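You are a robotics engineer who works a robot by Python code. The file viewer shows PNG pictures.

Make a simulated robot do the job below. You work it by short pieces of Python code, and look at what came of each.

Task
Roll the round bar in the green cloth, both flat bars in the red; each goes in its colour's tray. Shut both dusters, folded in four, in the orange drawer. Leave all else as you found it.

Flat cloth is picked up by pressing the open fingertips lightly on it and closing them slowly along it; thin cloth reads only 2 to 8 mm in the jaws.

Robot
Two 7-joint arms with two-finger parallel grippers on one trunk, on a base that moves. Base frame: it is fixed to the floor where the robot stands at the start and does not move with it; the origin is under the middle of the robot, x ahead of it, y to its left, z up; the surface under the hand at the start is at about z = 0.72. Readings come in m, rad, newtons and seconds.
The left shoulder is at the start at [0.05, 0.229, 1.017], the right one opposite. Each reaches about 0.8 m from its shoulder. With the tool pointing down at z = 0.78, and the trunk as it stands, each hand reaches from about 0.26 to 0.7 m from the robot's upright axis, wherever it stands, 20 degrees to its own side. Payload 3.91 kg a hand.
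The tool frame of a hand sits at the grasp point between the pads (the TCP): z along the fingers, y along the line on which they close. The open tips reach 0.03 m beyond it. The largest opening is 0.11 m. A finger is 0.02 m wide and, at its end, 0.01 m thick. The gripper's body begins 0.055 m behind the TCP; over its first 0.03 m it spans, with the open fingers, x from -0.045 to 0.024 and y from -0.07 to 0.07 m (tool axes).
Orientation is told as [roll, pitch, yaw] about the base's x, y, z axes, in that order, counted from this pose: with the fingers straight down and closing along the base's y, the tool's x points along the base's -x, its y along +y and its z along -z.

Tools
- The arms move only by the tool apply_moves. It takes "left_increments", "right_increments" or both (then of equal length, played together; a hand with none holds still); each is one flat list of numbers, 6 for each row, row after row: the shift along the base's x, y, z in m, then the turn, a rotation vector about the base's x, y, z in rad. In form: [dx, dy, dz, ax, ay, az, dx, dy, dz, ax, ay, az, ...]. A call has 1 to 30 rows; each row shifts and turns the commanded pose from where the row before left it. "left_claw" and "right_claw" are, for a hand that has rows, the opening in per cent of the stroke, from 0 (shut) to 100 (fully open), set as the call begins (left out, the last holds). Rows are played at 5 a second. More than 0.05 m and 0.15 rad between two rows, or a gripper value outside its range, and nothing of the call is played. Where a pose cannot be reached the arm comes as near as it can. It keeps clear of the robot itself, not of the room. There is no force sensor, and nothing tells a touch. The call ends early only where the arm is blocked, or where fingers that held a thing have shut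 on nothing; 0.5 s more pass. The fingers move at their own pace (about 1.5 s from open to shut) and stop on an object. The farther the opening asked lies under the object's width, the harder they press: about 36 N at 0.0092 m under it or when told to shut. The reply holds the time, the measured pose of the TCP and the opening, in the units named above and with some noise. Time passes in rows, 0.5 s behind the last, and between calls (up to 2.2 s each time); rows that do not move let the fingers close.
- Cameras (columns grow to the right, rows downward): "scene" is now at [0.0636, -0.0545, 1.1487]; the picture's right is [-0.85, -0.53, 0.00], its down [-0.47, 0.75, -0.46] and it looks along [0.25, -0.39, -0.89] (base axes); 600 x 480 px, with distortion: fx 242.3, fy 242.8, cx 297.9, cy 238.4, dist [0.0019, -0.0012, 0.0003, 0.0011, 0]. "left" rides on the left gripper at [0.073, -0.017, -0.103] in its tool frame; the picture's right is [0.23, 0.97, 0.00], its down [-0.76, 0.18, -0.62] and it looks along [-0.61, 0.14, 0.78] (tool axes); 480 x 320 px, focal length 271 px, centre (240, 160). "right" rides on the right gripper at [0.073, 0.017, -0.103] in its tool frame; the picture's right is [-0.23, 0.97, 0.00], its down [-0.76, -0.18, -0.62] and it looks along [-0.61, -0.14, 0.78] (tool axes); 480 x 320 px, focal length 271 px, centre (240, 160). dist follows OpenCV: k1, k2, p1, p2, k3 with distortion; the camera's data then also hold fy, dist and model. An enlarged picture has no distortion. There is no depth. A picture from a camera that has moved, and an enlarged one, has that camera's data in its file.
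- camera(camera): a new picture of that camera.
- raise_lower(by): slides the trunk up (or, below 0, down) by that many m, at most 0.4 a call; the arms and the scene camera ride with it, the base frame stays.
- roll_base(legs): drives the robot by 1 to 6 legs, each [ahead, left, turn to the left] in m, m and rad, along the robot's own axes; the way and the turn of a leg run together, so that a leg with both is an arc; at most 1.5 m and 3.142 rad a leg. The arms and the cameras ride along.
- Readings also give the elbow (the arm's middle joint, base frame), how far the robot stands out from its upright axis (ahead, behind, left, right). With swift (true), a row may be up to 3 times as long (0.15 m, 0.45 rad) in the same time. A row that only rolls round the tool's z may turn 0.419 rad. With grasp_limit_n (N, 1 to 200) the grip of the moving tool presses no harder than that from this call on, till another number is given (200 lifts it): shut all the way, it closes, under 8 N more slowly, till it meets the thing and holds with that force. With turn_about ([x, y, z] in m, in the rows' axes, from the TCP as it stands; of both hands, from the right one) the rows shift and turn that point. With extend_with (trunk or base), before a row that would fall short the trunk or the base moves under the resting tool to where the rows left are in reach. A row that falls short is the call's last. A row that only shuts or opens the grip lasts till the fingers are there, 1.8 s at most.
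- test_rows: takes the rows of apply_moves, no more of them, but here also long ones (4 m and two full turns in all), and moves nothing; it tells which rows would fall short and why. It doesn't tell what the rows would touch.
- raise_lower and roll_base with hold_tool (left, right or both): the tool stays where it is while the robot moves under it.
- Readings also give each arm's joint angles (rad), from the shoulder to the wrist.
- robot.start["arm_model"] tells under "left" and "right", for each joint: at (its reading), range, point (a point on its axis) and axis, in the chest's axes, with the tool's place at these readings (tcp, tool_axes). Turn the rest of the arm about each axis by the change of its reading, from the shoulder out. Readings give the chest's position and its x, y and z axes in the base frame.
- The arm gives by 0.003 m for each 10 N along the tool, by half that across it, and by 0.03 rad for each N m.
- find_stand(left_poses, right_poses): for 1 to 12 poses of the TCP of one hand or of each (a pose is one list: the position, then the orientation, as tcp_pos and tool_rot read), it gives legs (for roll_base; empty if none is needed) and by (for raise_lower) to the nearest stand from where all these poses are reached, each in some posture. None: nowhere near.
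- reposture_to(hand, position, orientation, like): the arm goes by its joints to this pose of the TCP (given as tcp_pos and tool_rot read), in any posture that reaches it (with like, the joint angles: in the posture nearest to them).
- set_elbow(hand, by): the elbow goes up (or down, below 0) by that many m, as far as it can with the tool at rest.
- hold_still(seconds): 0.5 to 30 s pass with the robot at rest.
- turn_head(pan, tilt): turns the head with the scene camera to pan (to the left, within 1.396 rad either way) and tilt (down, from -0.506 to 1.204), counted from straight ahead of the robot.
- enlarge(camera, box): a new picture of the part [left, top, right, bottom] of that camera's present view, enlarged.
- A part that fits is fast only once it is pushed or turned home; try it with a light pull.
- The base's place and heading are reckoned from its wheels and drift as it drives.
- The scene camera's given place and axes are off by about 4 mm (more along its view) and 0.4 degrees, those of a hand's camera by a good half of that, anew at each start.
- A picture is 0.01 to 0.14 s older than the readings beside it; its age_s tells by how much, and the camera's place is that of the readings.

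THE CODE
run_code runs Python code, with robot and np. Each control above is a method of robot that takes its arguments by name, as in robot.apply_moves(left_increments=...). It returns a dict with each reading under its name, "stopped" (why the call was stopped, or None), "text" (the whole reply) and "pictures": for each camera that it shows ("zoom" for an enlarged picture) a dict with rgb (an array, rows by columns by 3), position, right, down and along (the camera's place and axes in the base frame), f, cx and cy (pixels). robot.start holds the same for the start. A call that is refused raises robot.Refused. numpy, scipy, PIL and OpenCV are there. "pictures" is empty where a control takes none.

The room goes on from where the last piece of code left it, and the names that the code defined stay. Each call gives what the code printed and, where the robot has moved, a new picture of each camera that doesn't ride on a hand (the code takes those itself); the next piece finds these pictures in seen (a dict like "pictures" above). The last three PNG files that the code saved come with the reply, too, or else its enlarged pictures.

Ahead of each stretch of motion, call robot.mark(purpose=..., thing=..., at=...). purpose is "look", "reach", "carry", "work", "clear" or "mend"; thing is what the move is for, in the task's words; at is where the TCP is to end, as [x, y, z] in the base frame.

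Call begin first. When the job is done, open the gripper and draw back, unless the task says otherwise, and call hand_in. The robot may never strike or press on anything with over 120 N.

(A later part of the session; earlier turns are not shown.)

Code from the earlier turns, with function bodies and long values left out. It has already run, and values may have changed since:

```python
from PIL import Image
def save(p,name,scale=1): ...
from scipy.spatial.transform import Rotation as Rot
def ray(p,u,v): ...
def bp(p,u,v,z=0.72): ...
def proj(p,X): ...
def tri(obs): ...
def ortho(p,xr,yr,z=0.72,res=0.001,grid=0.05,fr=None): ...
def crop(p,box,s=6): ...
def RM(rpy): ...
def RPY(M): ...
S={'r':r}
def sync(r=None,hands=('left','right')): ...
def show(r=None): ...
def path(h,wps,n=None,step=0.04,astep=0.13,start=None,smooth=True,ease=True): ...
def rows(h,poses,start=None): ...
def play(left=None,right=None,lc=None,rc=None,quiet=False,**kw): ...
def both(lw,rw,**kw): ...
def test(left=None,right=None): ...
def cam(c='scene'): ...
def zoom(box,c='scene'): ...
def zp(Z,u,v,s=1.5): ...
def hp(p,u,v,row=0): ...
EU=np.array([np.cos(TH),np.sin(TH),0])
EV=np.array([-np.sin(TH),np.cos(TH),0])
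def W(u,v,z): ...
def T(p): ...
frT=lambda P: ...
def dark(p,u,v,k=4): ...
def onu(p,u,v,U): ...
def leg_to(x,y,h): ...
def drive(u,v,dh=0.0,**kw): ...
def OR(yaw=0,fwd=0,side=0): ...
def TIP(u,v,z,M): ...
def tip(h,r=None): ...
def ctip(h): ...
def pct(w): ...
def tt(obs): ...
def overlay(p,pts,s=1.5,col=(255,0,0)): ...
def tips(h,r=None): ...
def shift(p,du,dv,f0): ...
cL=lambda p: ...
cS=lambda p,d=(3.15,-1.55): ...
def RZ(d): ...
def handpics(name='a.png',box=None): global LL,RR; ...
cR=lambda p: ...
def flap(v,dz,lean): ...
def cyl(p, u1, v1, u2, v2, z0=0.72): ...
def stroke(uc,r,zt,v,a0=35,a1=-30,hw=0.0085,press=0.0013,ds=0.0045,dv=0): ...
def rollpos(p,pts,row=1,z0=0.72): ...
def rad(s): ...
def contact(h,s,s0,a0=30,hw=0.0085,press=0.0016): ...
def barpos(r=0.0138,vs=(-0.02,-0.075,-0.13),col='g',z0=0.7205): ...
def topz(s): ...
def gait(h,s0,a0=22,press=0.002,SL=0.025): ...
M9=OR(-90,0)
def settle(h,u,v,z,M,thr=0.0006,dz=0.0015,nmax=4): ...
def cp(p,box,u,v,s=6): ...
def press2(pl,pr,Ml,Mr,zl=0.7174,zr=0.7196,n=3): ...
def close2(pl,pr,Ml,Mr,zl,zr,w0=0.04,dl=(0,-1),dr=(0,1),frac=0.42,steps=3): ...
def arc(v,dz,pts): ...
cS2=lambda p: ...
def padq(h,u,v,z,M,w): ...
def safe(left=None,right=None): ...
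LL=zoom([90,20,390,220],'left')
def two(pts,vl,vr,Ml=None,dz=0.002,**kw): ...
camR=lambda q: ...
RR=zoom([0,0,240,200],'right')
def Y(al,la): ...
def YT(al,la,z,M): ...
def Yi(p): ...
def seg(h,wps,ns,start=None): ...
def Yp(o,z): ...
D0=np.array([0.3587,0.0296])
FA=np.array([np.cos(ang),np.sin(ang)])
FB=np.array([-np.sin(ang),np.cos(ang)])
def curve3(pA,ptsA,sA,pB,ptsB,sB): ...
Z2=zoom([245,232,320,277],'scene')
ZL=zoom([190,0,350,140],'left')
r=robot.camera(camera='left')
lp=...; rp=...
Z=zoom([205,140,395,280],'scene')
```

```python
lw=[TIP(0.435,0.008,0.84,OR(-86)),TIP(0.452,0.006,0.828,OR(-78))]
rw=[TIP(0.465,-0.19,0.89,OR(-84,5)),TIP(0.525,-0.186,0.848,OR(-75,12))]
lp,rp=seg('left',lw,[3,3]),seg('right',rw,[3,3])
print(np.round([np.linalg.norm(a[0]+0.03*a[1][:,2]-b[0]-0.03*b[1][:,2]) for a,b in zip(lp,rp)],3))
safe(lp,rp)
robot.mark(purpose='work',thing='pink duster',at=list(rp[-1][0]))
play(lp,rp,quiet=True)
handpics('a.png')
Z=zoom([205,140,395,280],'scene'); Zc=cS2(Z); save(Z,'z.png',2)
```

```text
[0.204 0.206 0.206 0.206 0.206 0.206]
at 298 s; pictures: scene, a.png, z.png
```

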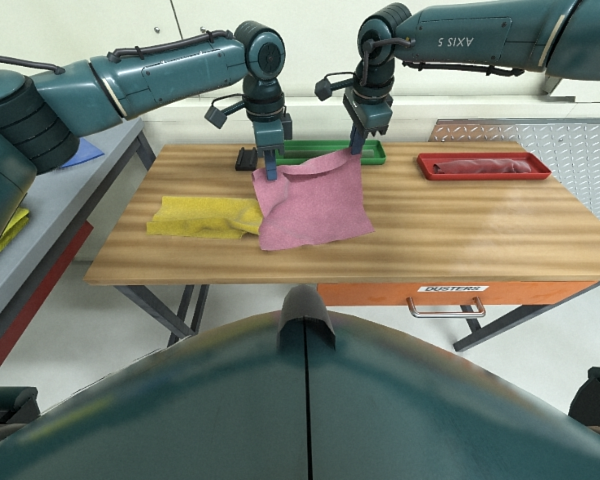

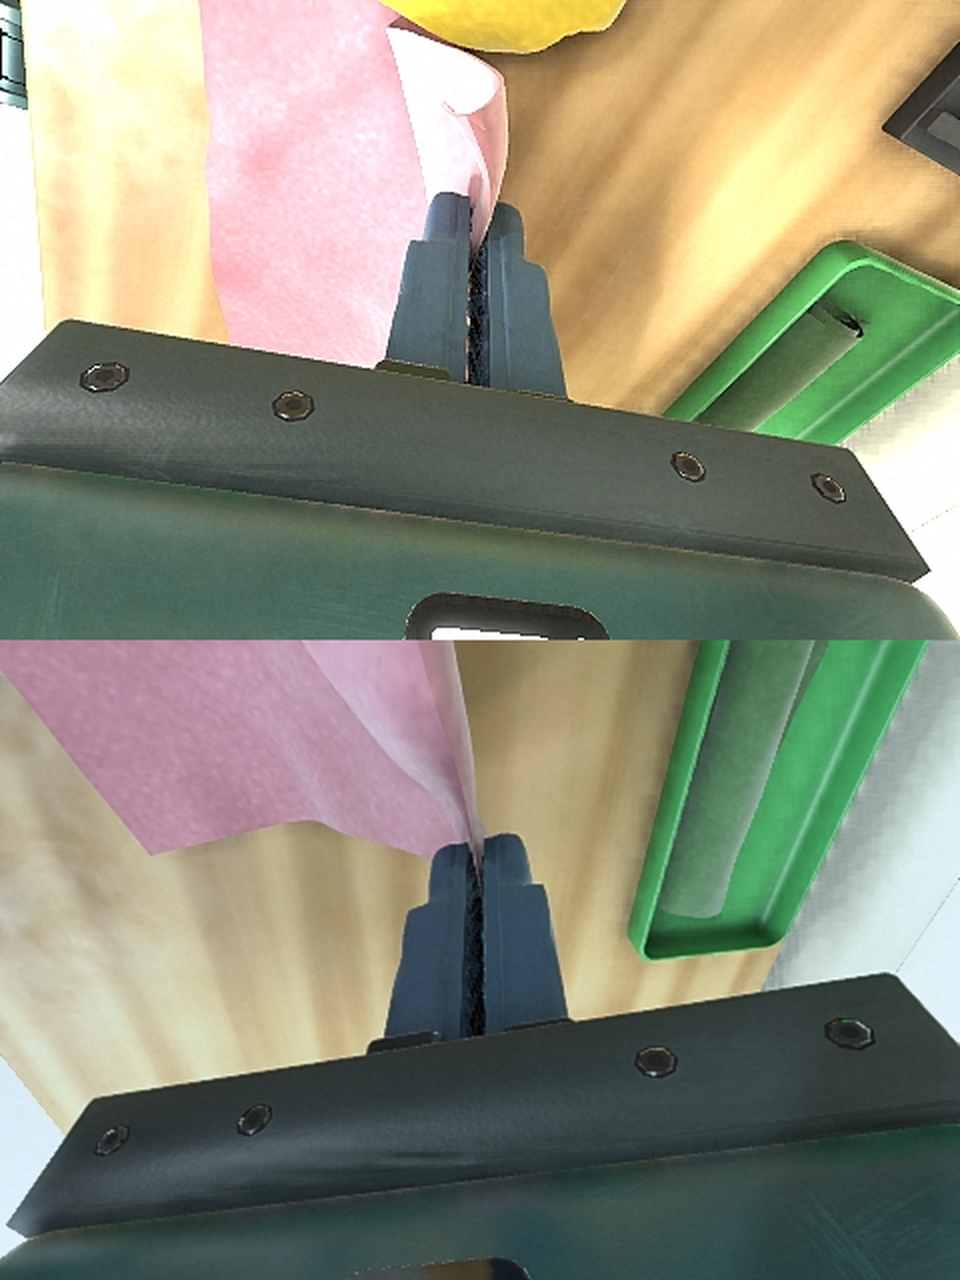

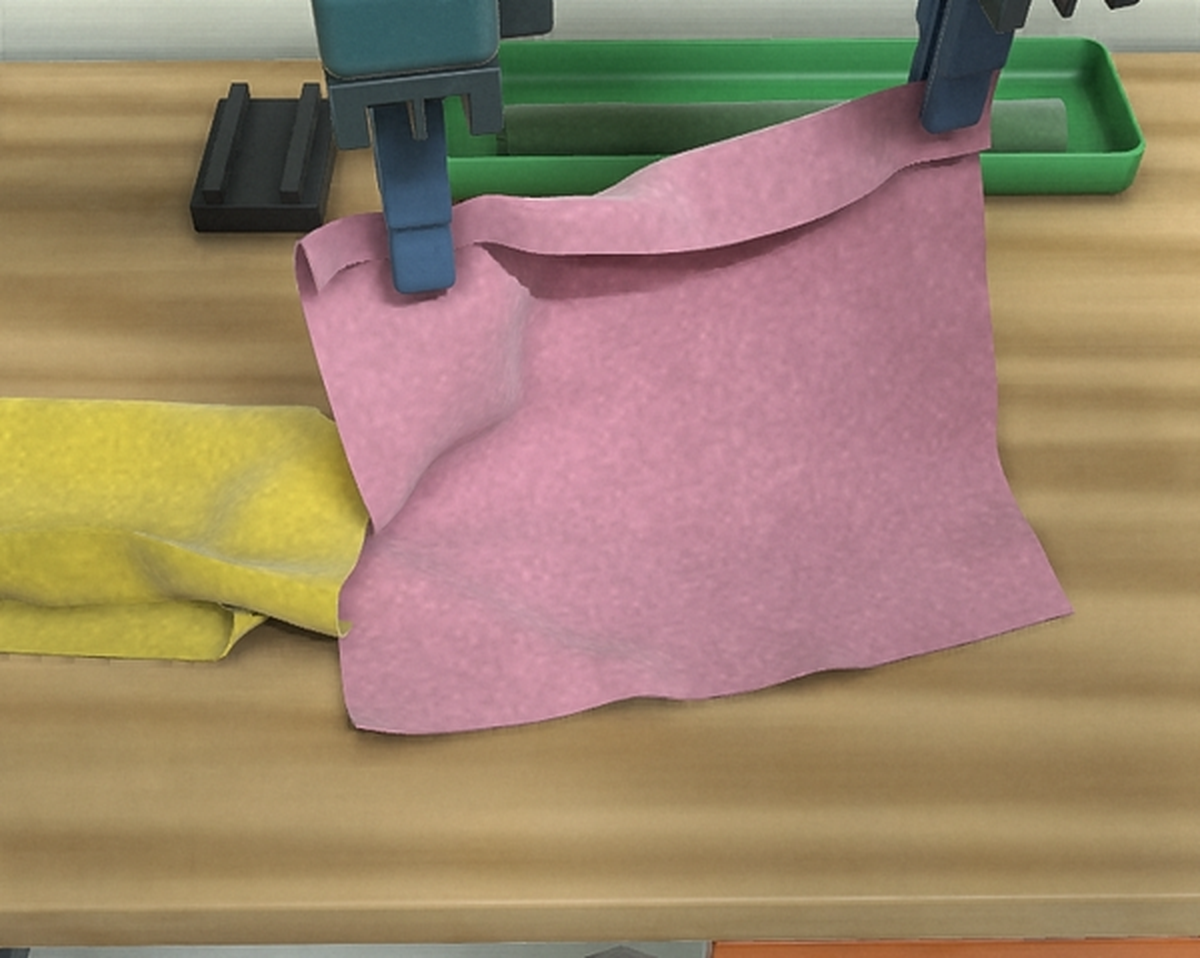

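```python
r2=cR(RR); l2=cL(LL)
P4=tt([hp(r2,152,856,1),zp(Zc,1074,613,2)]); print('P4',P4)
for a in [(358,728),(420,735),(690,699),(880,665)]: print(T(bp(*zp(Zc,a[0],a[1],2),0.722)).round(3))
print('right edge',T(bp(*hp(r2,305,820,1),0.722)).round(3))
print('kink',tt([hp(l2,387,26),zp(Zc,375,530,2)]))
print('P2 tip',tt([hp(l2,442,103),zp(Zc,319,293,2)]),'tipL',tip('left'),'tipR',tip('right'))
Z2=zoom([245,160,305,250],'scene'); save(Z2,'z2.png',1.6)
Z3=zoom([335,135,375,170],'scene'); save(Z3,'z3.png',1.2)
ZL=zoom([170,0,330,130],'left'); save(ZL,'zl.png',2)
```

```text
P4 (array([ 0.3914, -0.2366,  0.7198]), array([0.5, 0.5]))
[0.337 0.027 0.722]
[0.334 0.005 0.722]
[ 0.349 -0.09   0.722]
[ 0.365 -0.16   0.722]
right edge [ 0.464 -0.223  0.722]
kink (array([0.4096, 0.0255, 0.7453]), array([0.7, 0.7]))
P2 tip (array([0.4309, 0.0357, 0.8368]), array([1.1, 1.1])) tipL [0.45189923 0.00485635 0.82820012] tipR [ 0.52523098 -0.18635377  0.84775605]
at 298 s; pictures: z2.png, z3.png, zl.png
```

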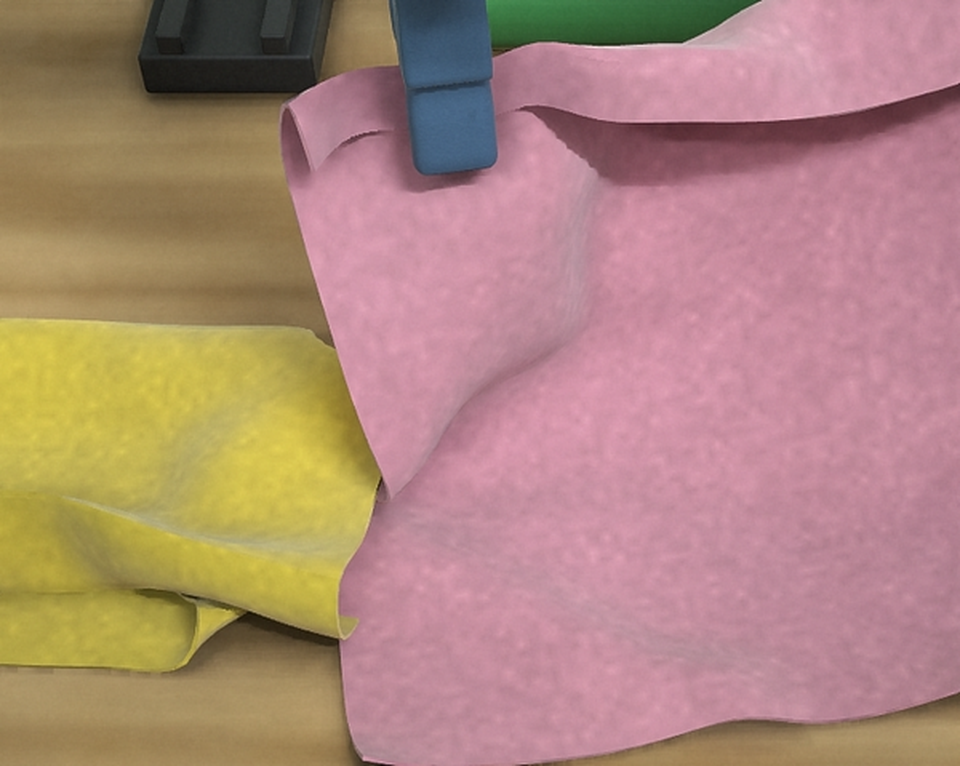

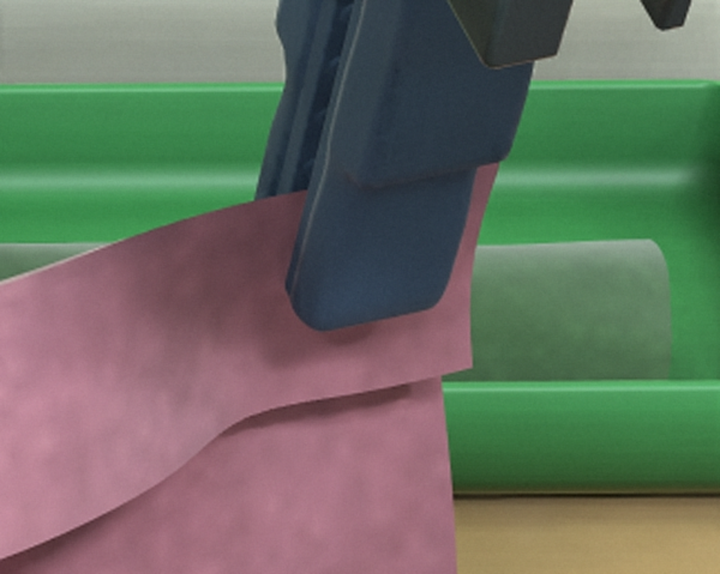

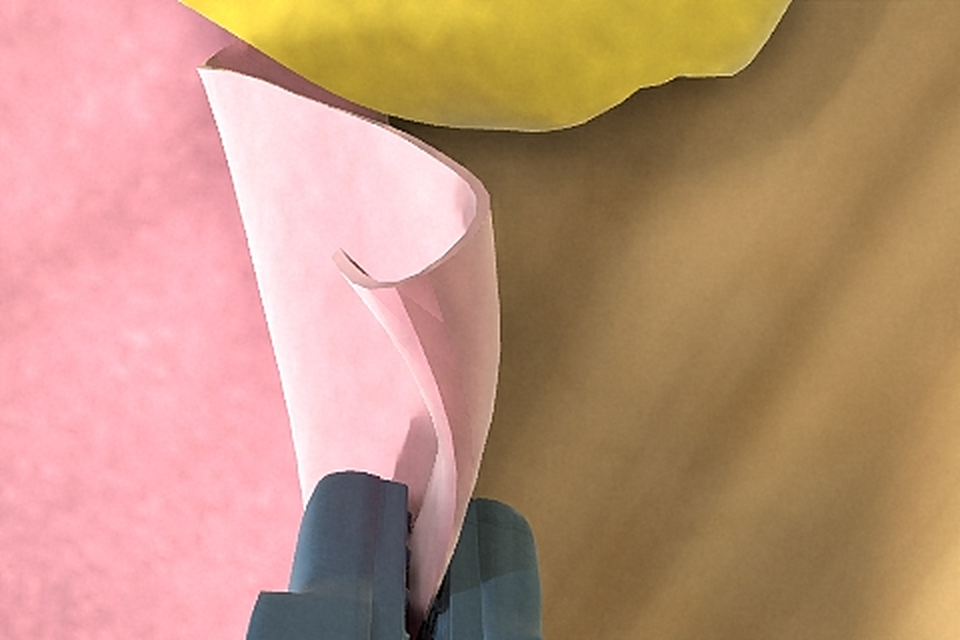

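```python
YD0,YFA,YFB=D0.copy(),FA.copy(),FB.copy()
D0=np.array([0.391,-0.2366]); ang=np.deg2rad(12); FA=np.array([np.cos(ang),np.sin(ang)]); FB=np.array([-np.sin(ang),np.cos(ang)])
print(Yi(tip('left')),Yi(tip('right')))
def MP(f): return Rot.from_rotvec(-(FB[0]*EU+FB[1]*EV)*np.deg2rad(f)).as_matrix()@OR(-78)
lw=[YT(0.142,0.229,0.807,MP(5)),YT(0.115,0.23,0.812,MP(0)),YT(0.078,0.23,0.798,MP(-8)),YT(0.048,0.23,0.772,MP(-15)),YT(0.031,0.23,0.747,MP(-18))]
rw=[YT(0.15,0.018,0.805,MP(8)),YT(0.12,0.017,0.807,MP(0)),YT(0.083,0.017,0.795,MP(-10)),YT(0.053,0.017,0.77,MP(-20)),YT(0.037,0.017,0.747,MP(-24))]
ns=[3,2,2,2,2]
lp,rp=seg('left',lw,ns),seg('right',rw,ns)
safe(lp,rp)
robot.mark(purpose='work',thing='pink duster',at=list(YT(0.034,0.017,0.725,MP(0))[0]))
play(lp,rp,quiet=True)
handpics('a.png')
Z=zoom([205,160,415,290],'scene'); Zc=cS2(Z); save(Z,'z.png',2)
Image.fromarray(ortho(Zc,(0.28,0.58),(-0.28,0.12),0.722,0.0004,0.05,fr=frT)).save('o.png')
```

```text
[0.1098 0.2235 0.8282] [0.1417 0.0212 0.8478]
at 301 s; pictures: scene, a.png, z.png, o.png
```

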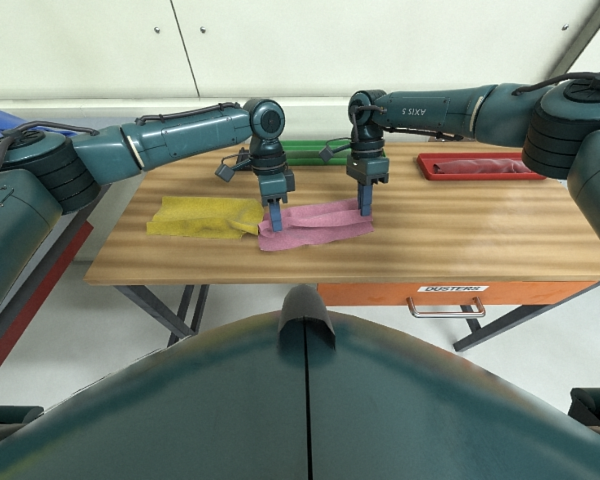

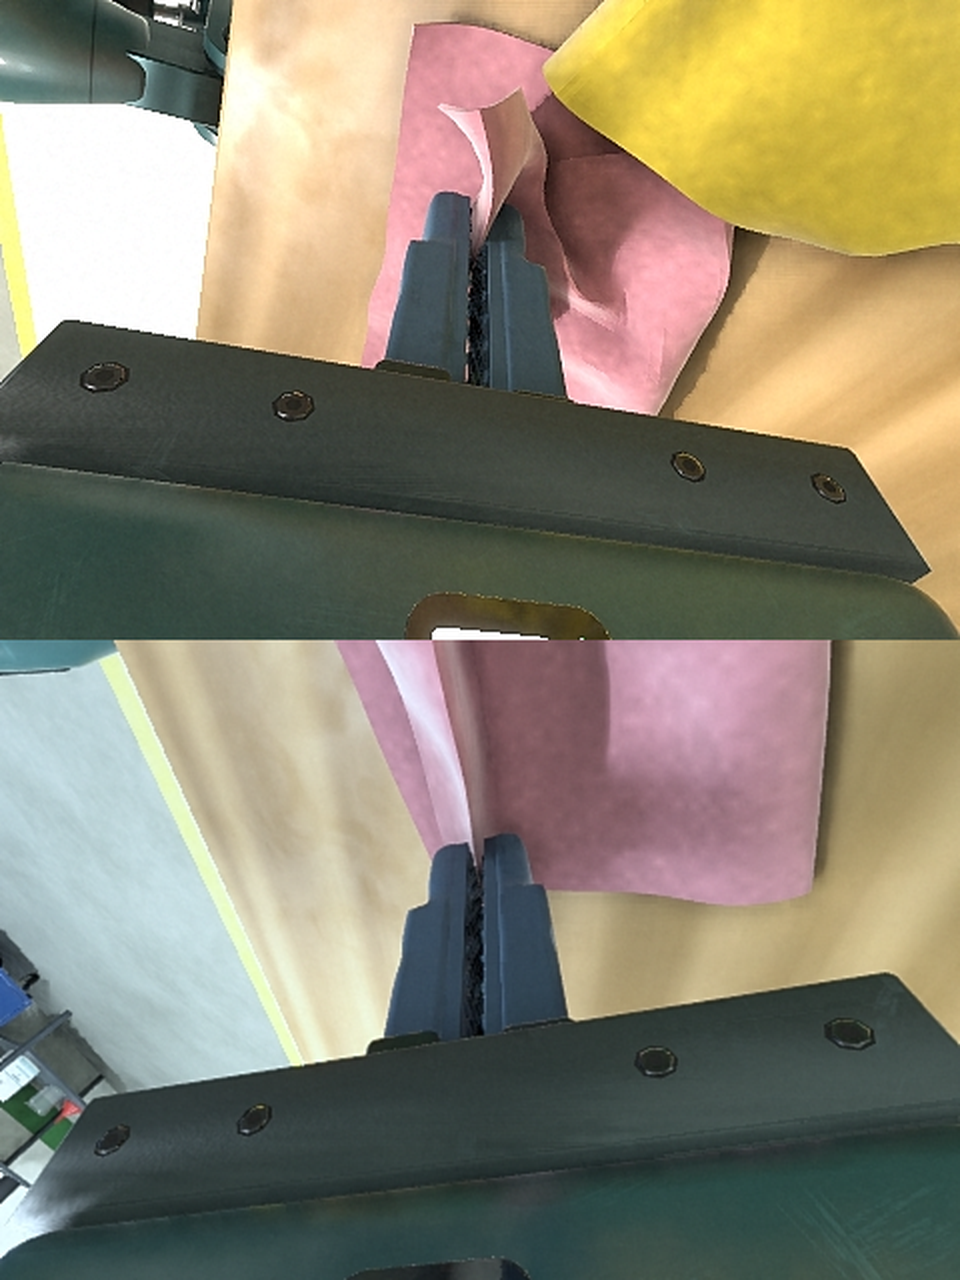

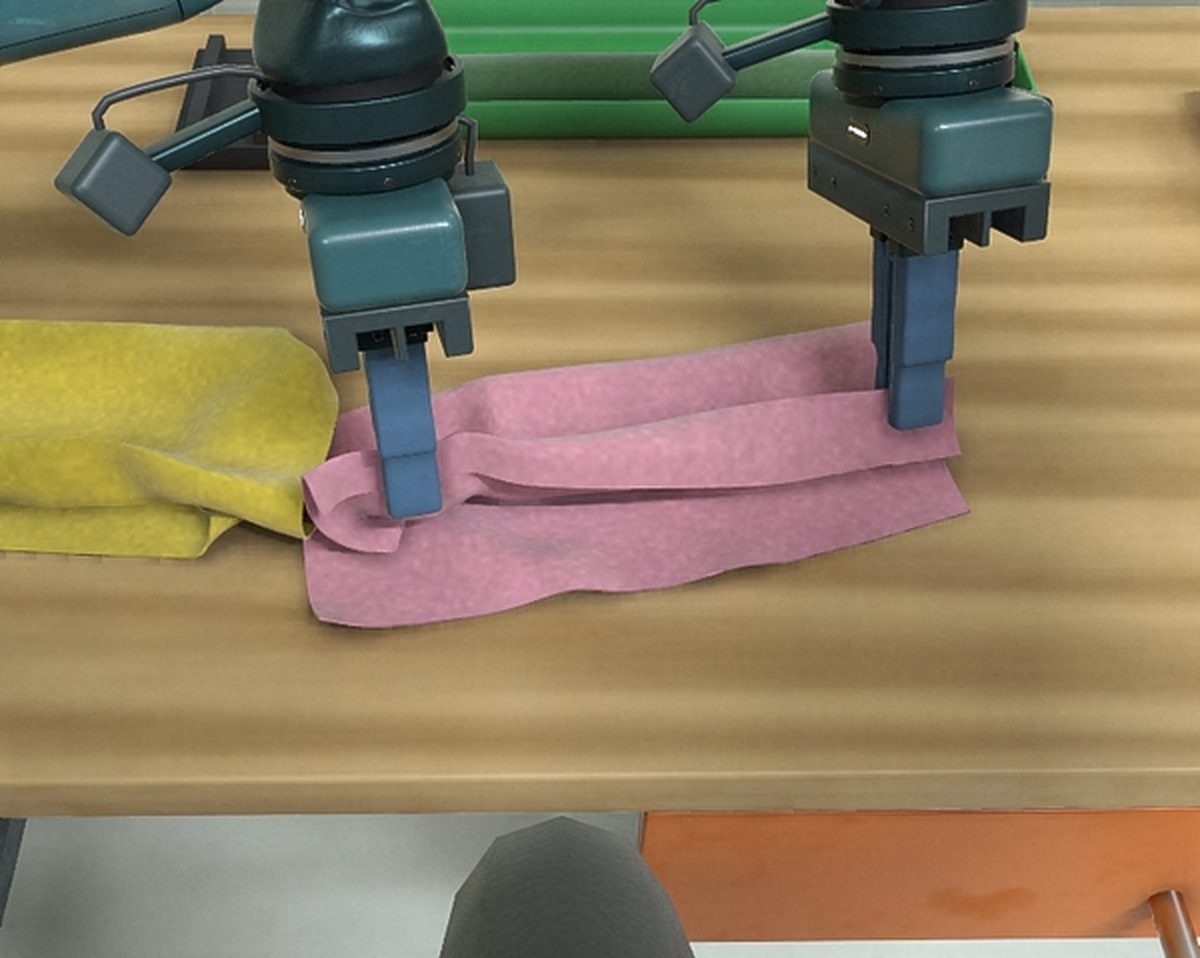

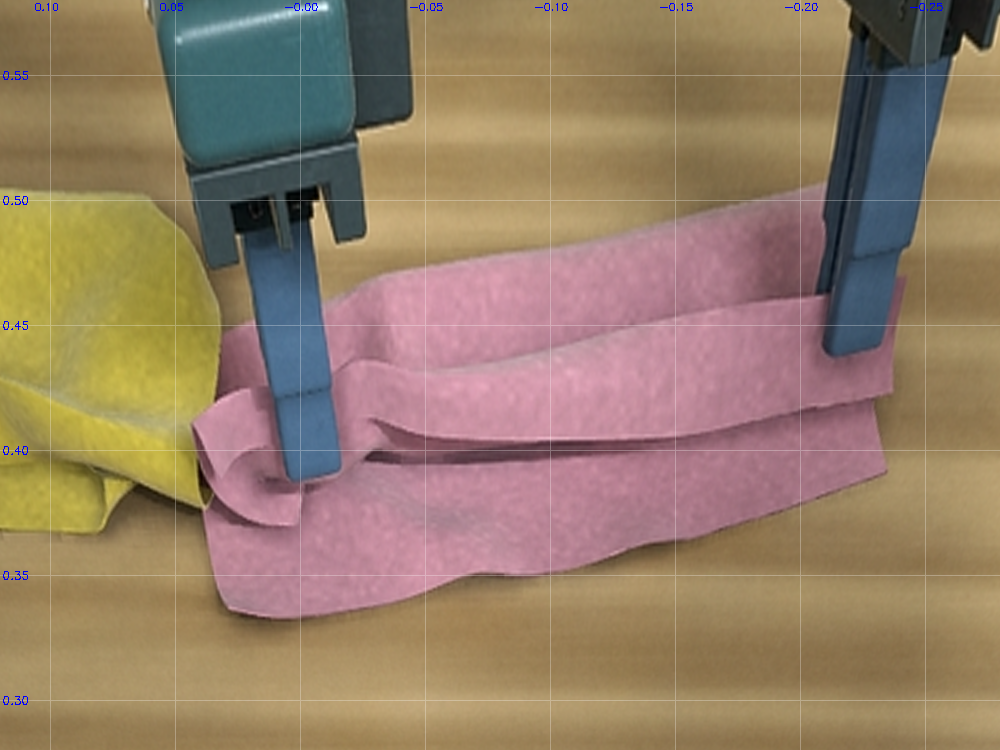

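```python
R_=[(0.085,0.085,-8),(0.165,0.083,8),(0.128,0.089,0),(0.09,0.056,-14),(0.06,0.027,-22),(0.046,0.014,-20)]
L_=[(0.08,0.09,-6),(0.158,0.088,6),(0.122,0.094,0),(0.084,0.057,-8),(0.054,0.028,-10),(0.04,0.015,-10)]
lw=[YT(a,0.23,0.72+h,MP(f)) for a,h,f in L_]; rw=[YT(a,0.017,0.722+h,MP(f)) for a,h,f in R_]
ns=[3,3,2,2,2,2]
lp,rp=seg('left',lw,ns),seg('right',rw,ns)
safe(lp,rp)
robot.mark(purpose='work',thing='pink duster',at=list(YT(0.04,0.017,0.725,MP(0))[0]))
play(lp,rp,quiet=True)
handpics('a.png')
Z=zoom([205,160,415,290],'scene'); Zc=cS2(Z); save(Z,'z.png',2)
Image.fromarray(ortho(Zc,(0.28,0.58),(-0.28,0.12),0.722,0.0004,0.05,fr=frT)).save('o.png')
```

```text
at 305 s; pictures: scene, a.png, z.png, o.png
```

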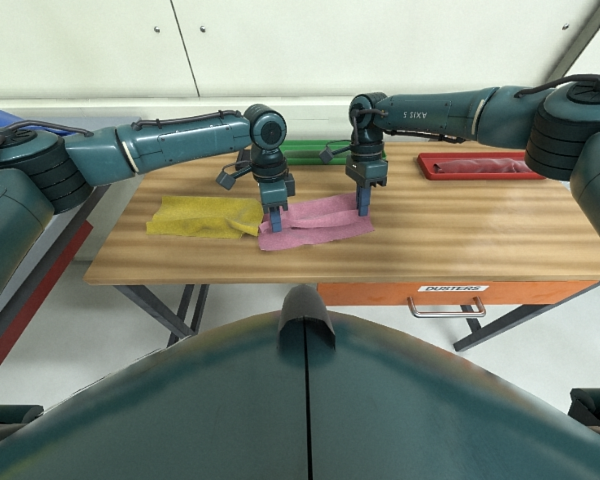

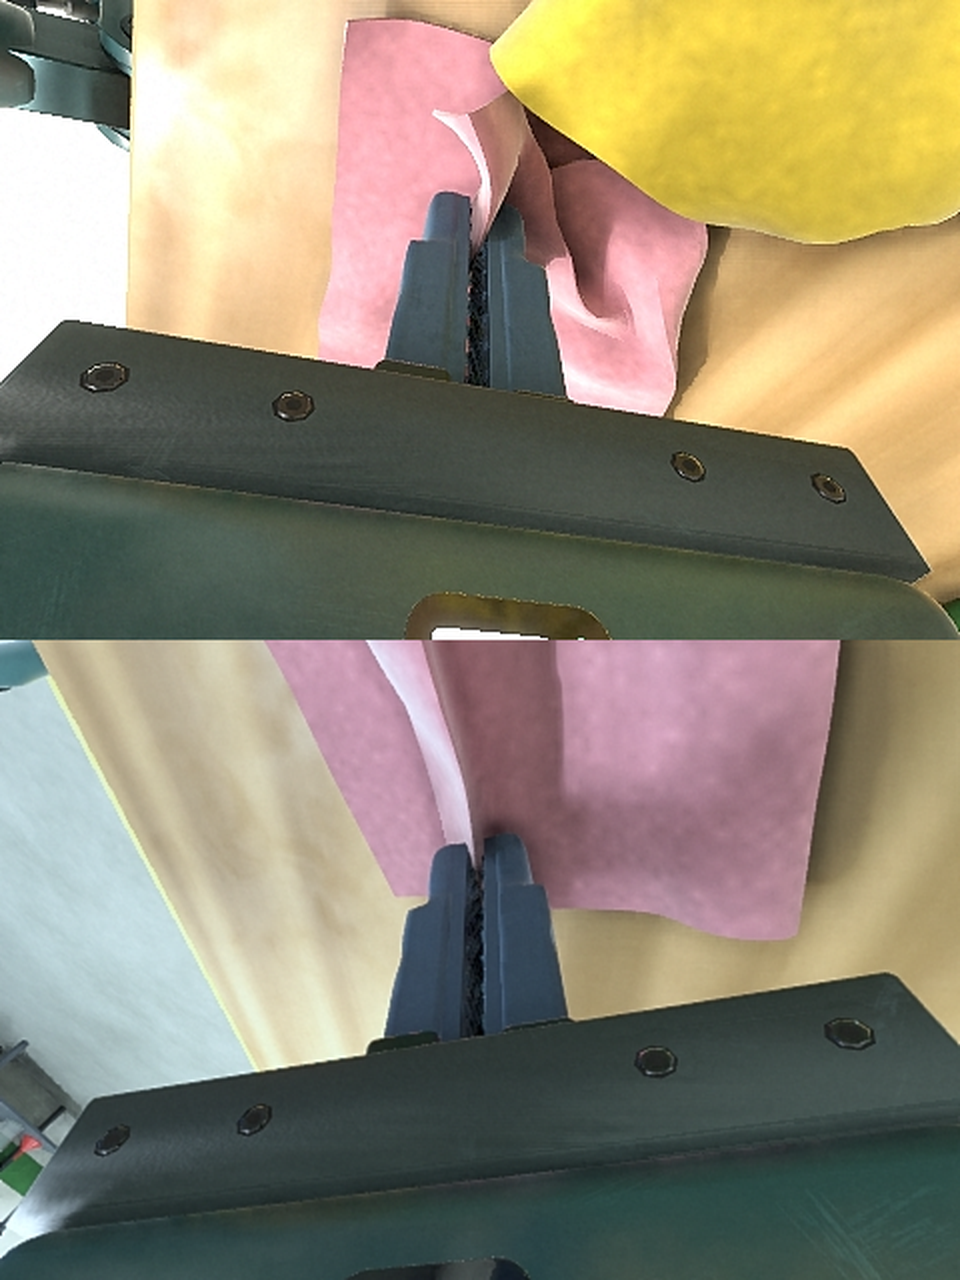

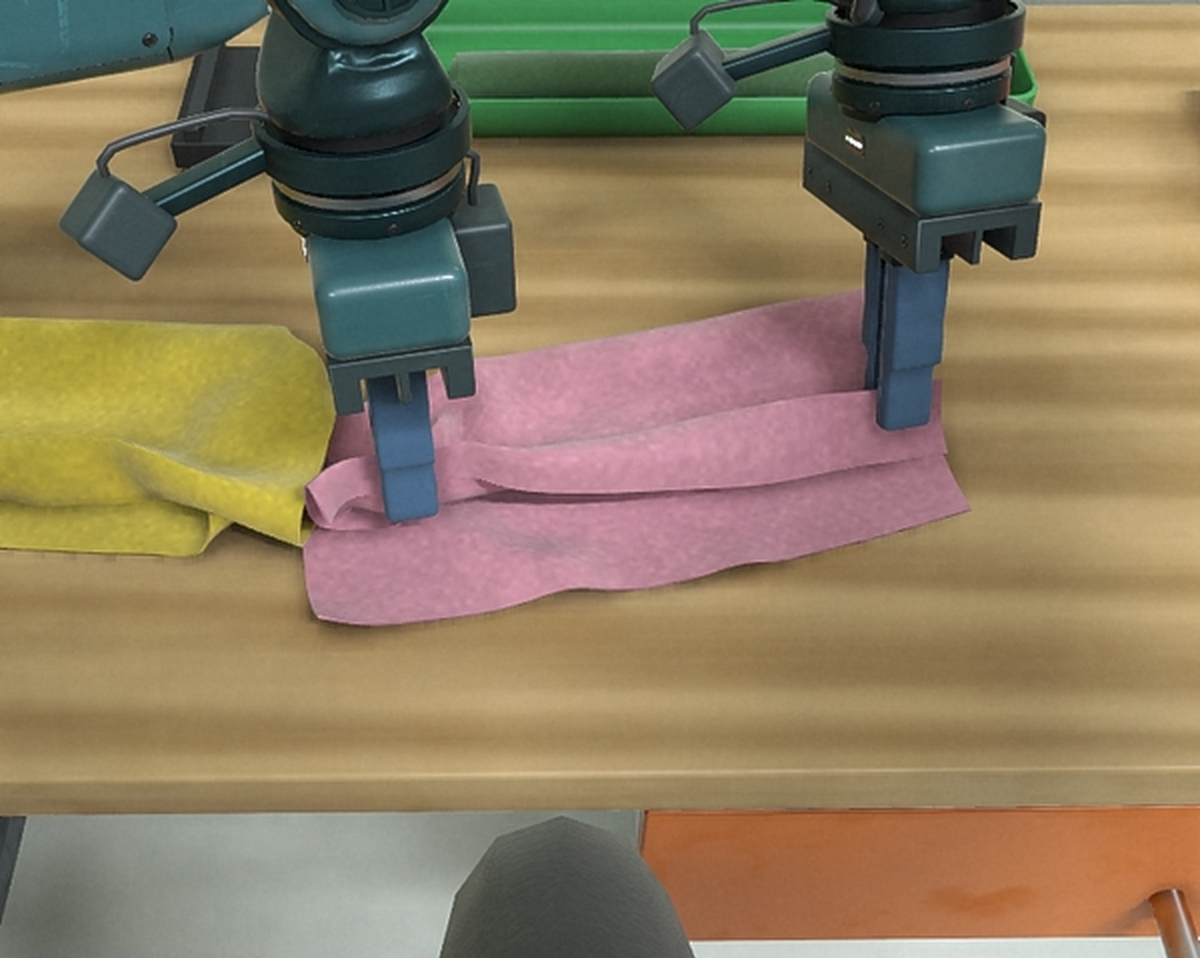

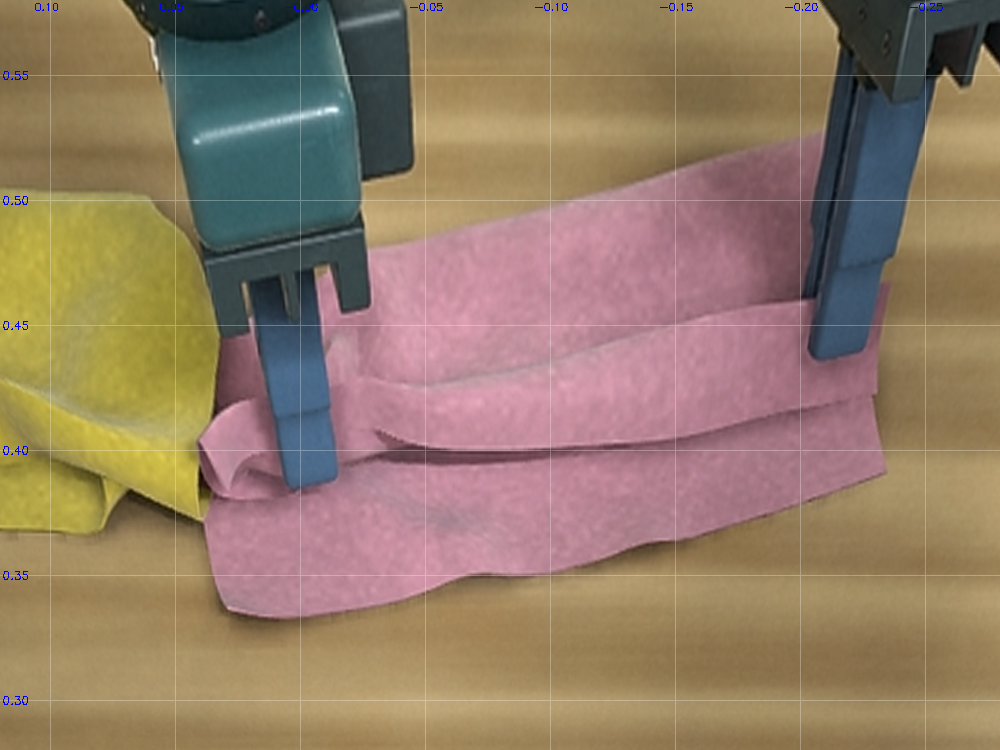

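```python
lp=seg('left',[YT(0.03,0.23,0.727,MP(0))],[2]); rp=seg('right',[YT(0.038,0.017,0.7265,MP(-6))],[2])
safe(lp,rp); play(lp,rp,quiet=True)
print(Yi(tip('left')),Yi(tip('right')))
lp=seg('left',[YT(0.014,0.23,0.727,MP(0))],[2]); lp+=[lp[-1]]; lp+=seg('left',[YT(-0.005,0.23,0.738,MP(0)),YT(-0.01,0.235,0.775,MP(0)),YT(0.0,0.30,0.82,OR(-65))],[2,1,3],start=lp[-1])
rp=seg('right',[YT(0.021,0.017,0.726,MP(-6))],[2]); rp+=[rp[-1]]; rp+=seg('right',[YT(0.012,0.017,0.742,MP(-3)),YT(0.012,0.015,0.775,MP(0)),YT(0.03,0.0,0.81,OR(-55))],[2,1,3],start=rp[-1])
safe(lp,rp)
robot.mark(purpose='clear',thing='pink duster',at=list(rp[-1][0]))
play(lp,rp,lc=pct(0.036),rc=pct(0.038),quiet=True)
handpics('a.png')
Z=zoom([205,160,415,290],'scene'); Zc=cS2(Z); save(Z,'z.png',2)
Image.fromarray(ortho(Zc,(0.28,0.58),(-0.28,0.12),0.722,0.0004,0.05,fr=frT)).save('o.png')
```

```text
[0.0302 0.2291 0.7275] [0.0375 0.0175 0.7265]
at 308 s; pictures: scene, a.png, z.png, o.png
```

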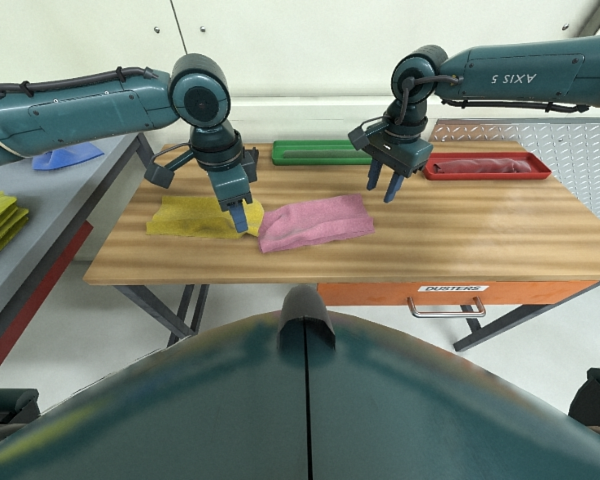

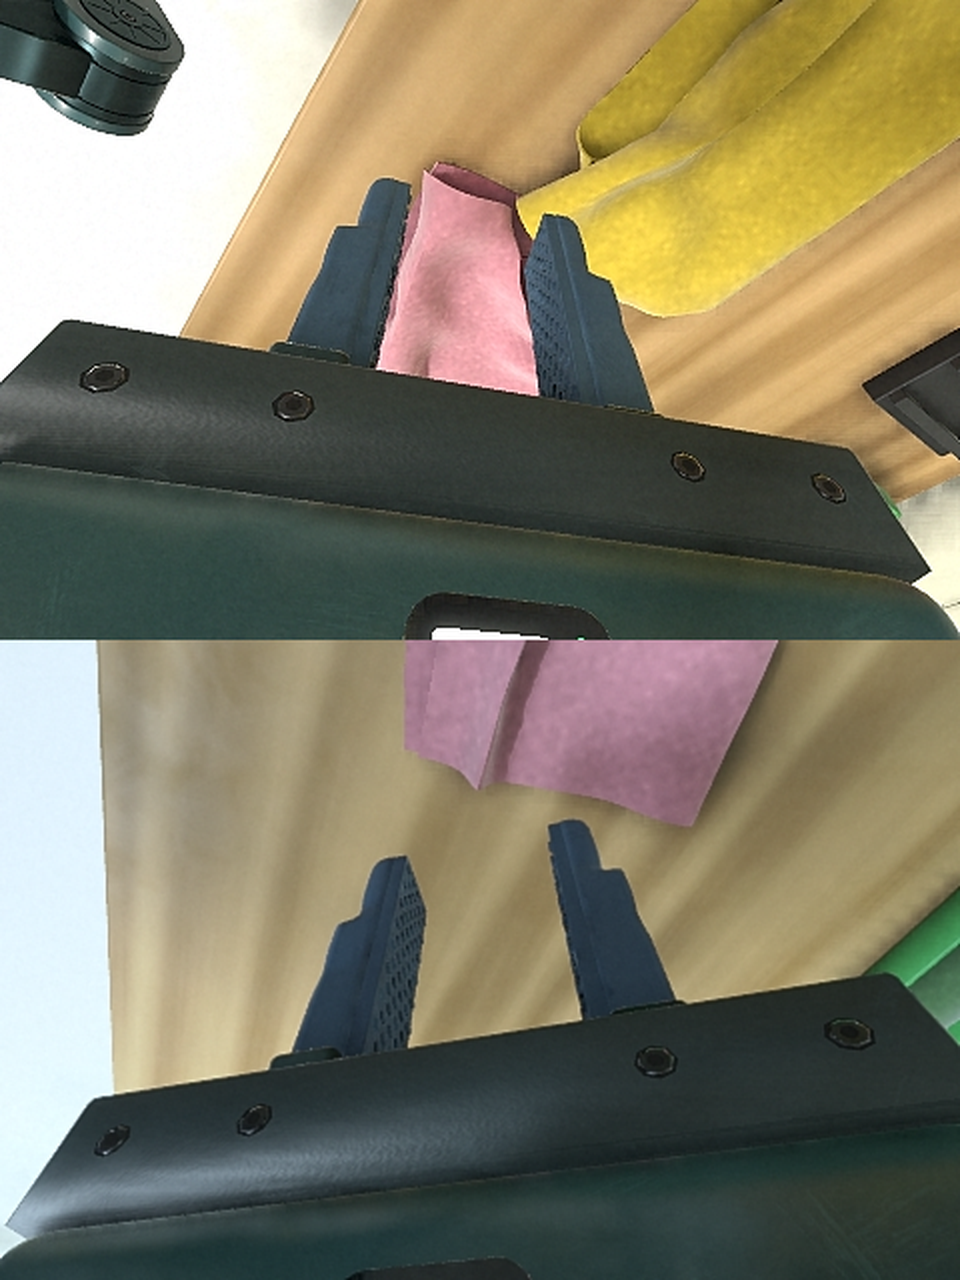

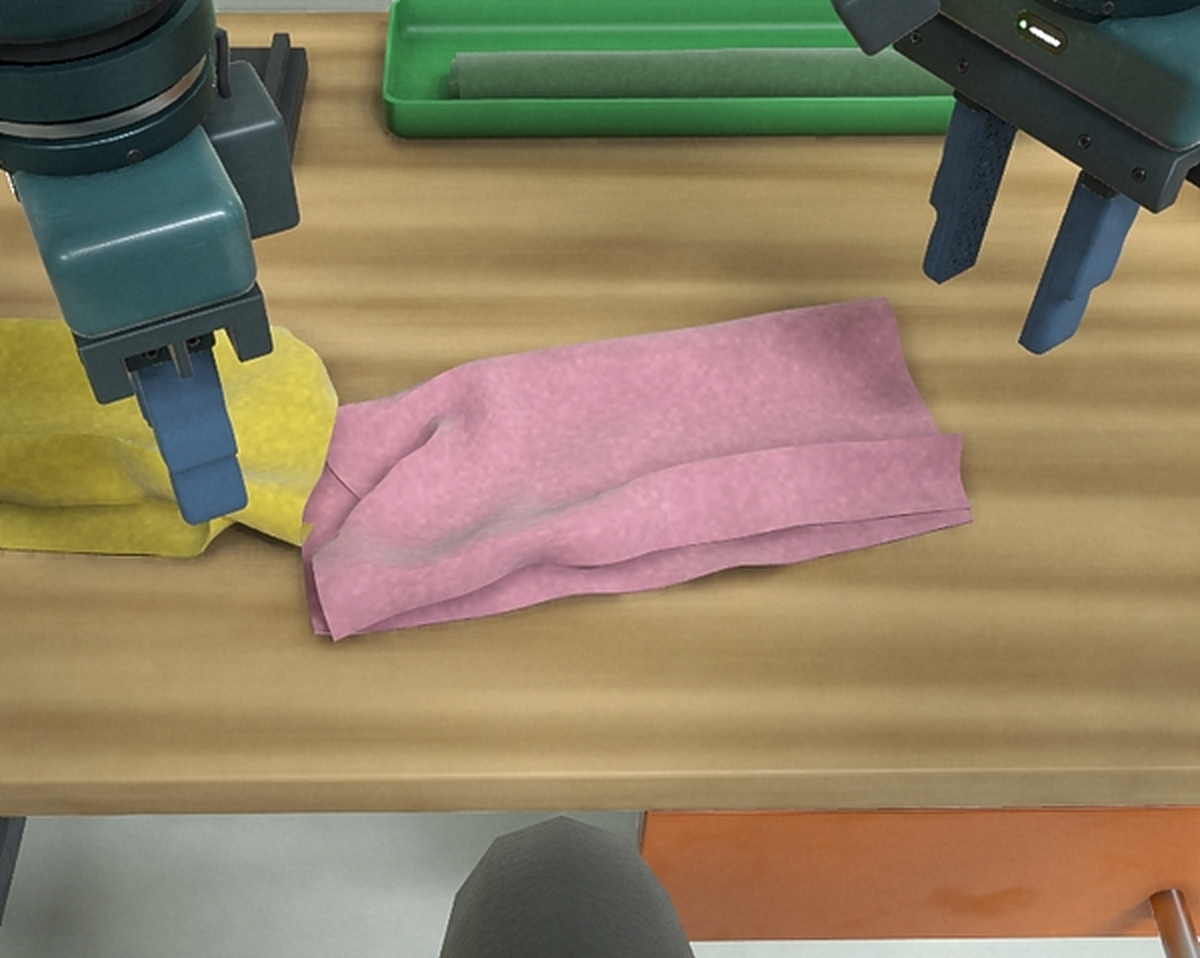

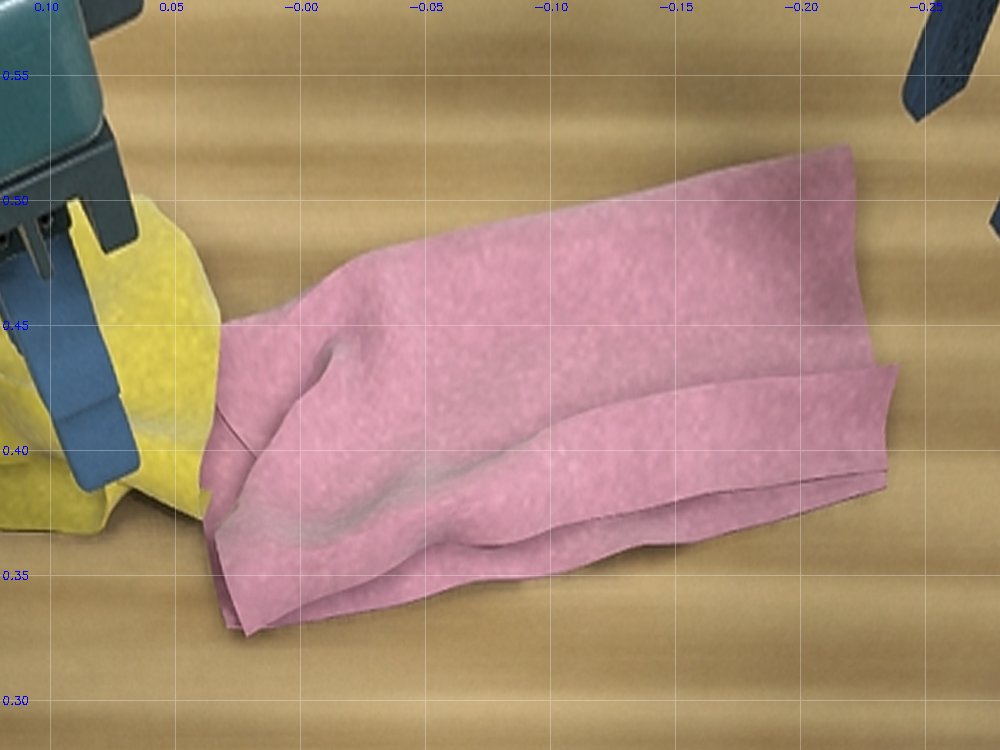

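```python
def mkcam(h,pos,rot):
    M=RM(rot); s=1 if h=='right' else -1
    cur=RR if h=='right' else LL
    r=S['r']; Mc=RM(r[h+'_tool_rot']); pc=np.array(r[h+'_tcp_pos'])
    d=dict(cur); 
    d['position']=np.array(pos)+M@(Mc.T@(np.array(cur['position'])-pc))
    for k in ('right','down','along'): d[k]=M@(Mc.T@np.array(cur[k]))
    return d
l0=cL(mkcam('left',[0.352,0.1466,0.8501],[-0.002,0,-1.857])); r0=cR(mkcam('right',[0.2883,-0.1059,0.8601],[-0.003,-0.001,-1.855]))
base=T(np.array([-0.0912,-0.0399,0])); print('base',base)
K=tt([hp(l0,261,301),hp(r0,333,807,1)]); print('right knee inner cap',K[0]-base,K[1])
def onv(o,V):
    oo,d=ray(*o); return T(oo+d*(V-oo@EV)/(d@EV))
def onz(o,z): return T(bp(*o,z))
print('left knee outer cap',onz(hp(l0,228,52),K[0][2])-base, 'now',onz(hp(cL(LL),128,15),K[0][2])-base)
for V in (0.10,0.13,0.16):
    print(V,[ (onv(hp(l0,a,b),base[1]+V)-base)[[0,2]].round(3).tolist() for a,b in [(287,140),(180,165),(100,190),(0,222)]])
    print(-V,[ (onv(hp(r0,a,b,1),base[1]-V)-base)[[0,2]].round(3).tolist() for a,b in [(370,870),(290,925),(170,1020),(60,1090),(0,1125)]])
print(S['r']['stands out'])
```

```text
base [-0.08243155 -0.05580762  0.        ]
right knee inner cap [ 0.18073155 -0.08999238  0.4156    ] [1.7 1.7]
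left knee outer cap [0.18549004 0.19512061 0.4156    ] now [ 0.17984166 -0.08534914  0.4156    ]
0.1 [[0.217, 0.368], [0.142, 0.46], [0.103, 0.525], [0.066, 0.59]]
-0.1 [[0.247, 0.573], [0.19, 0.624], [0.124, 0.705], [0.063, 0.748], [0.03, 0.766]]
0.13 [[0.24, 0.442], [0.174, 0.522], [0.14, 0.579], [0.107, 0.636]]
-0.13 [[0.22, 0.507], [0.152, 0.567], [0.075, 0.661], [0.004, 0.711], [-0.034, 0.732]]
0.16 [[0.262, 0.515], [0.206, 0.584], [0.176, 0.633], [0.148, 0.682]]
-0.16 [[0.192, 0.44], [0.114, 0.509], [0.026, 0.617], [-0.055, 0.674], [-0.099, 0.699]]
[0.56, 0.3, 0.46, 0.46]
at 308 s; pictures: none, as the robot has not moved
```

```python
robot.mark(purpose='reach',thing='orange drawer',at=list(W(0.228,-0.40,0.61)))
drive(-0.175,-0.035)
Z=zoom([330,225,510,310],'scene'); Zc=cS2(Z); save(Z,'z.png',2)
```

```text
leg [-0.09206629351890319, 0.021122232974065687, -0.0027240945794239912]
t 309.4 stopped None
left [0.2491 0.0336 0.8504] [-0.002 -0.002 -1.318] w 0.0356 elb [0.201 0.33  1.026] err [0. 0. 0.] q [ 1.61  0.64 -1.53  1.93  1.62 -1.61  0.16]
right [ 0.2868 -0.2656  0.8396] [ 0.002 -0.002 -1.143] w 0.0376 elb [ 0.053 -0.445  1.089] err [0. 0. 0.] q [ 1.89  0.61 -1.97  1.59 -1.31  1.35 -1.28]
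base [-0.1783, -0.0066, -0.181] chest [-0.1754, -0.0056, 1.0143]
at 309 s; pictures: scene, z.png
```

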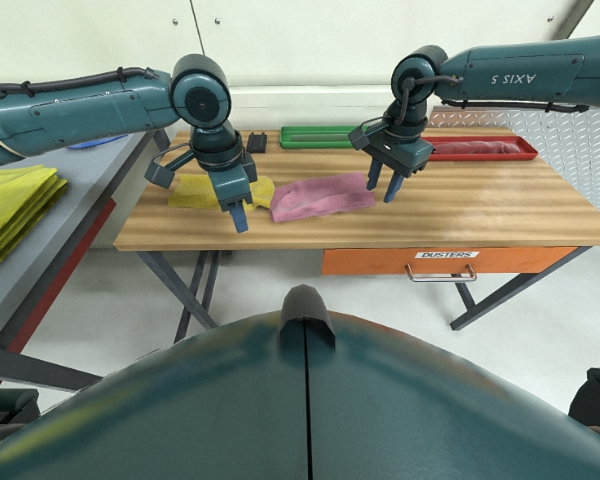

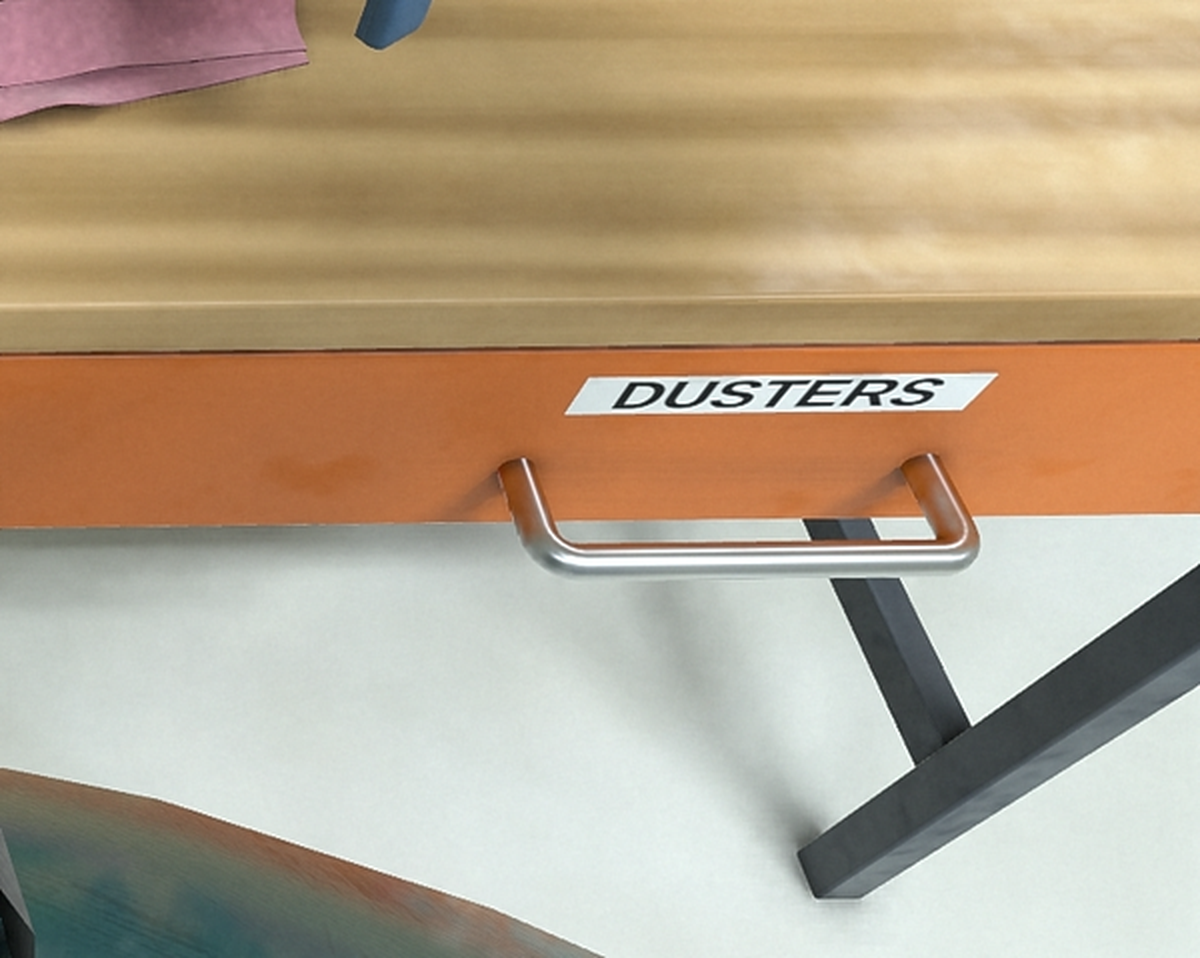

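```python
for a in [(20,305),(600,300),(1180,295)]: print('edge',T(bp(*zp(Zc,a[0],a[1],2),0.72)).round(4))
for U in (0.27,0.275):
    m=[onu(*zp(Zc,a,b,2),U) for a,b in [(514,470),(920,465)]]; print(U,np.round(m,3))
    print(' bar',[T(bp(*zp(Zc,a,b,2),m[0][2])).round(3) for a,b in [(570,558),(760,558),(950,556)]])
    print(' front z',onu(*zp(Zc,300,353,2),U).round(3),onu(*zp(Zc,300,525,2),U).round(3))
MH=OR(-90,35)
def BAR(u,v,z,d=0.018): return (W(u,v,z)+(d-0.03)*MH[:,2],MH)
rp=path('right',[TIP(0.23,-0.33,0.785,OR(-78,20)),BAR(0.228,-0.405,0.61,-0.05)],step=0.04)
rp2=path('right',[BAR(0.228,-0.405,0.61)],start=rp[-1],n=4); rp3=path('right',[BAR(-0.0,-0.405,0.61)],start=rp2[-1])
print(len(rp),test(None,rp+rp2+rp3))
```

```text
edge [ 0.2705 -0.1124  0.72  ]
edge [ 0.2726 -0.3111  0.72  ]
edge [ 0.2747 -0.5107  0.72  ]
0.27 [[ 0.27  -0.317  0.614]
 [ 0.27  -0.475  0.618]]
 bar [array([ 0.231, -0.328,  0.614]), array([ 0.231, -0.4  ,  0.614]), array([ 0.232, -0.472,  0.614])]
 front z [ 0.27  -0.215  0.693] [ 0.27  -0.244  0.571]
0.275 [[ 0.275 -0.322  0.606]
 [ 0.275 -0.481  0.61 ]]
 bar [array([ 0.236, -0.332,  0.606]), array([ 0.236, -0.405,  0.606]), array([ 0.236, -0.478,  0.606])]
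 front z [ 0.275 -0.217  0.686] [ 0.275 -0.247  0.562]
10 every row is in reach
at 309 s; pictures: scene
```

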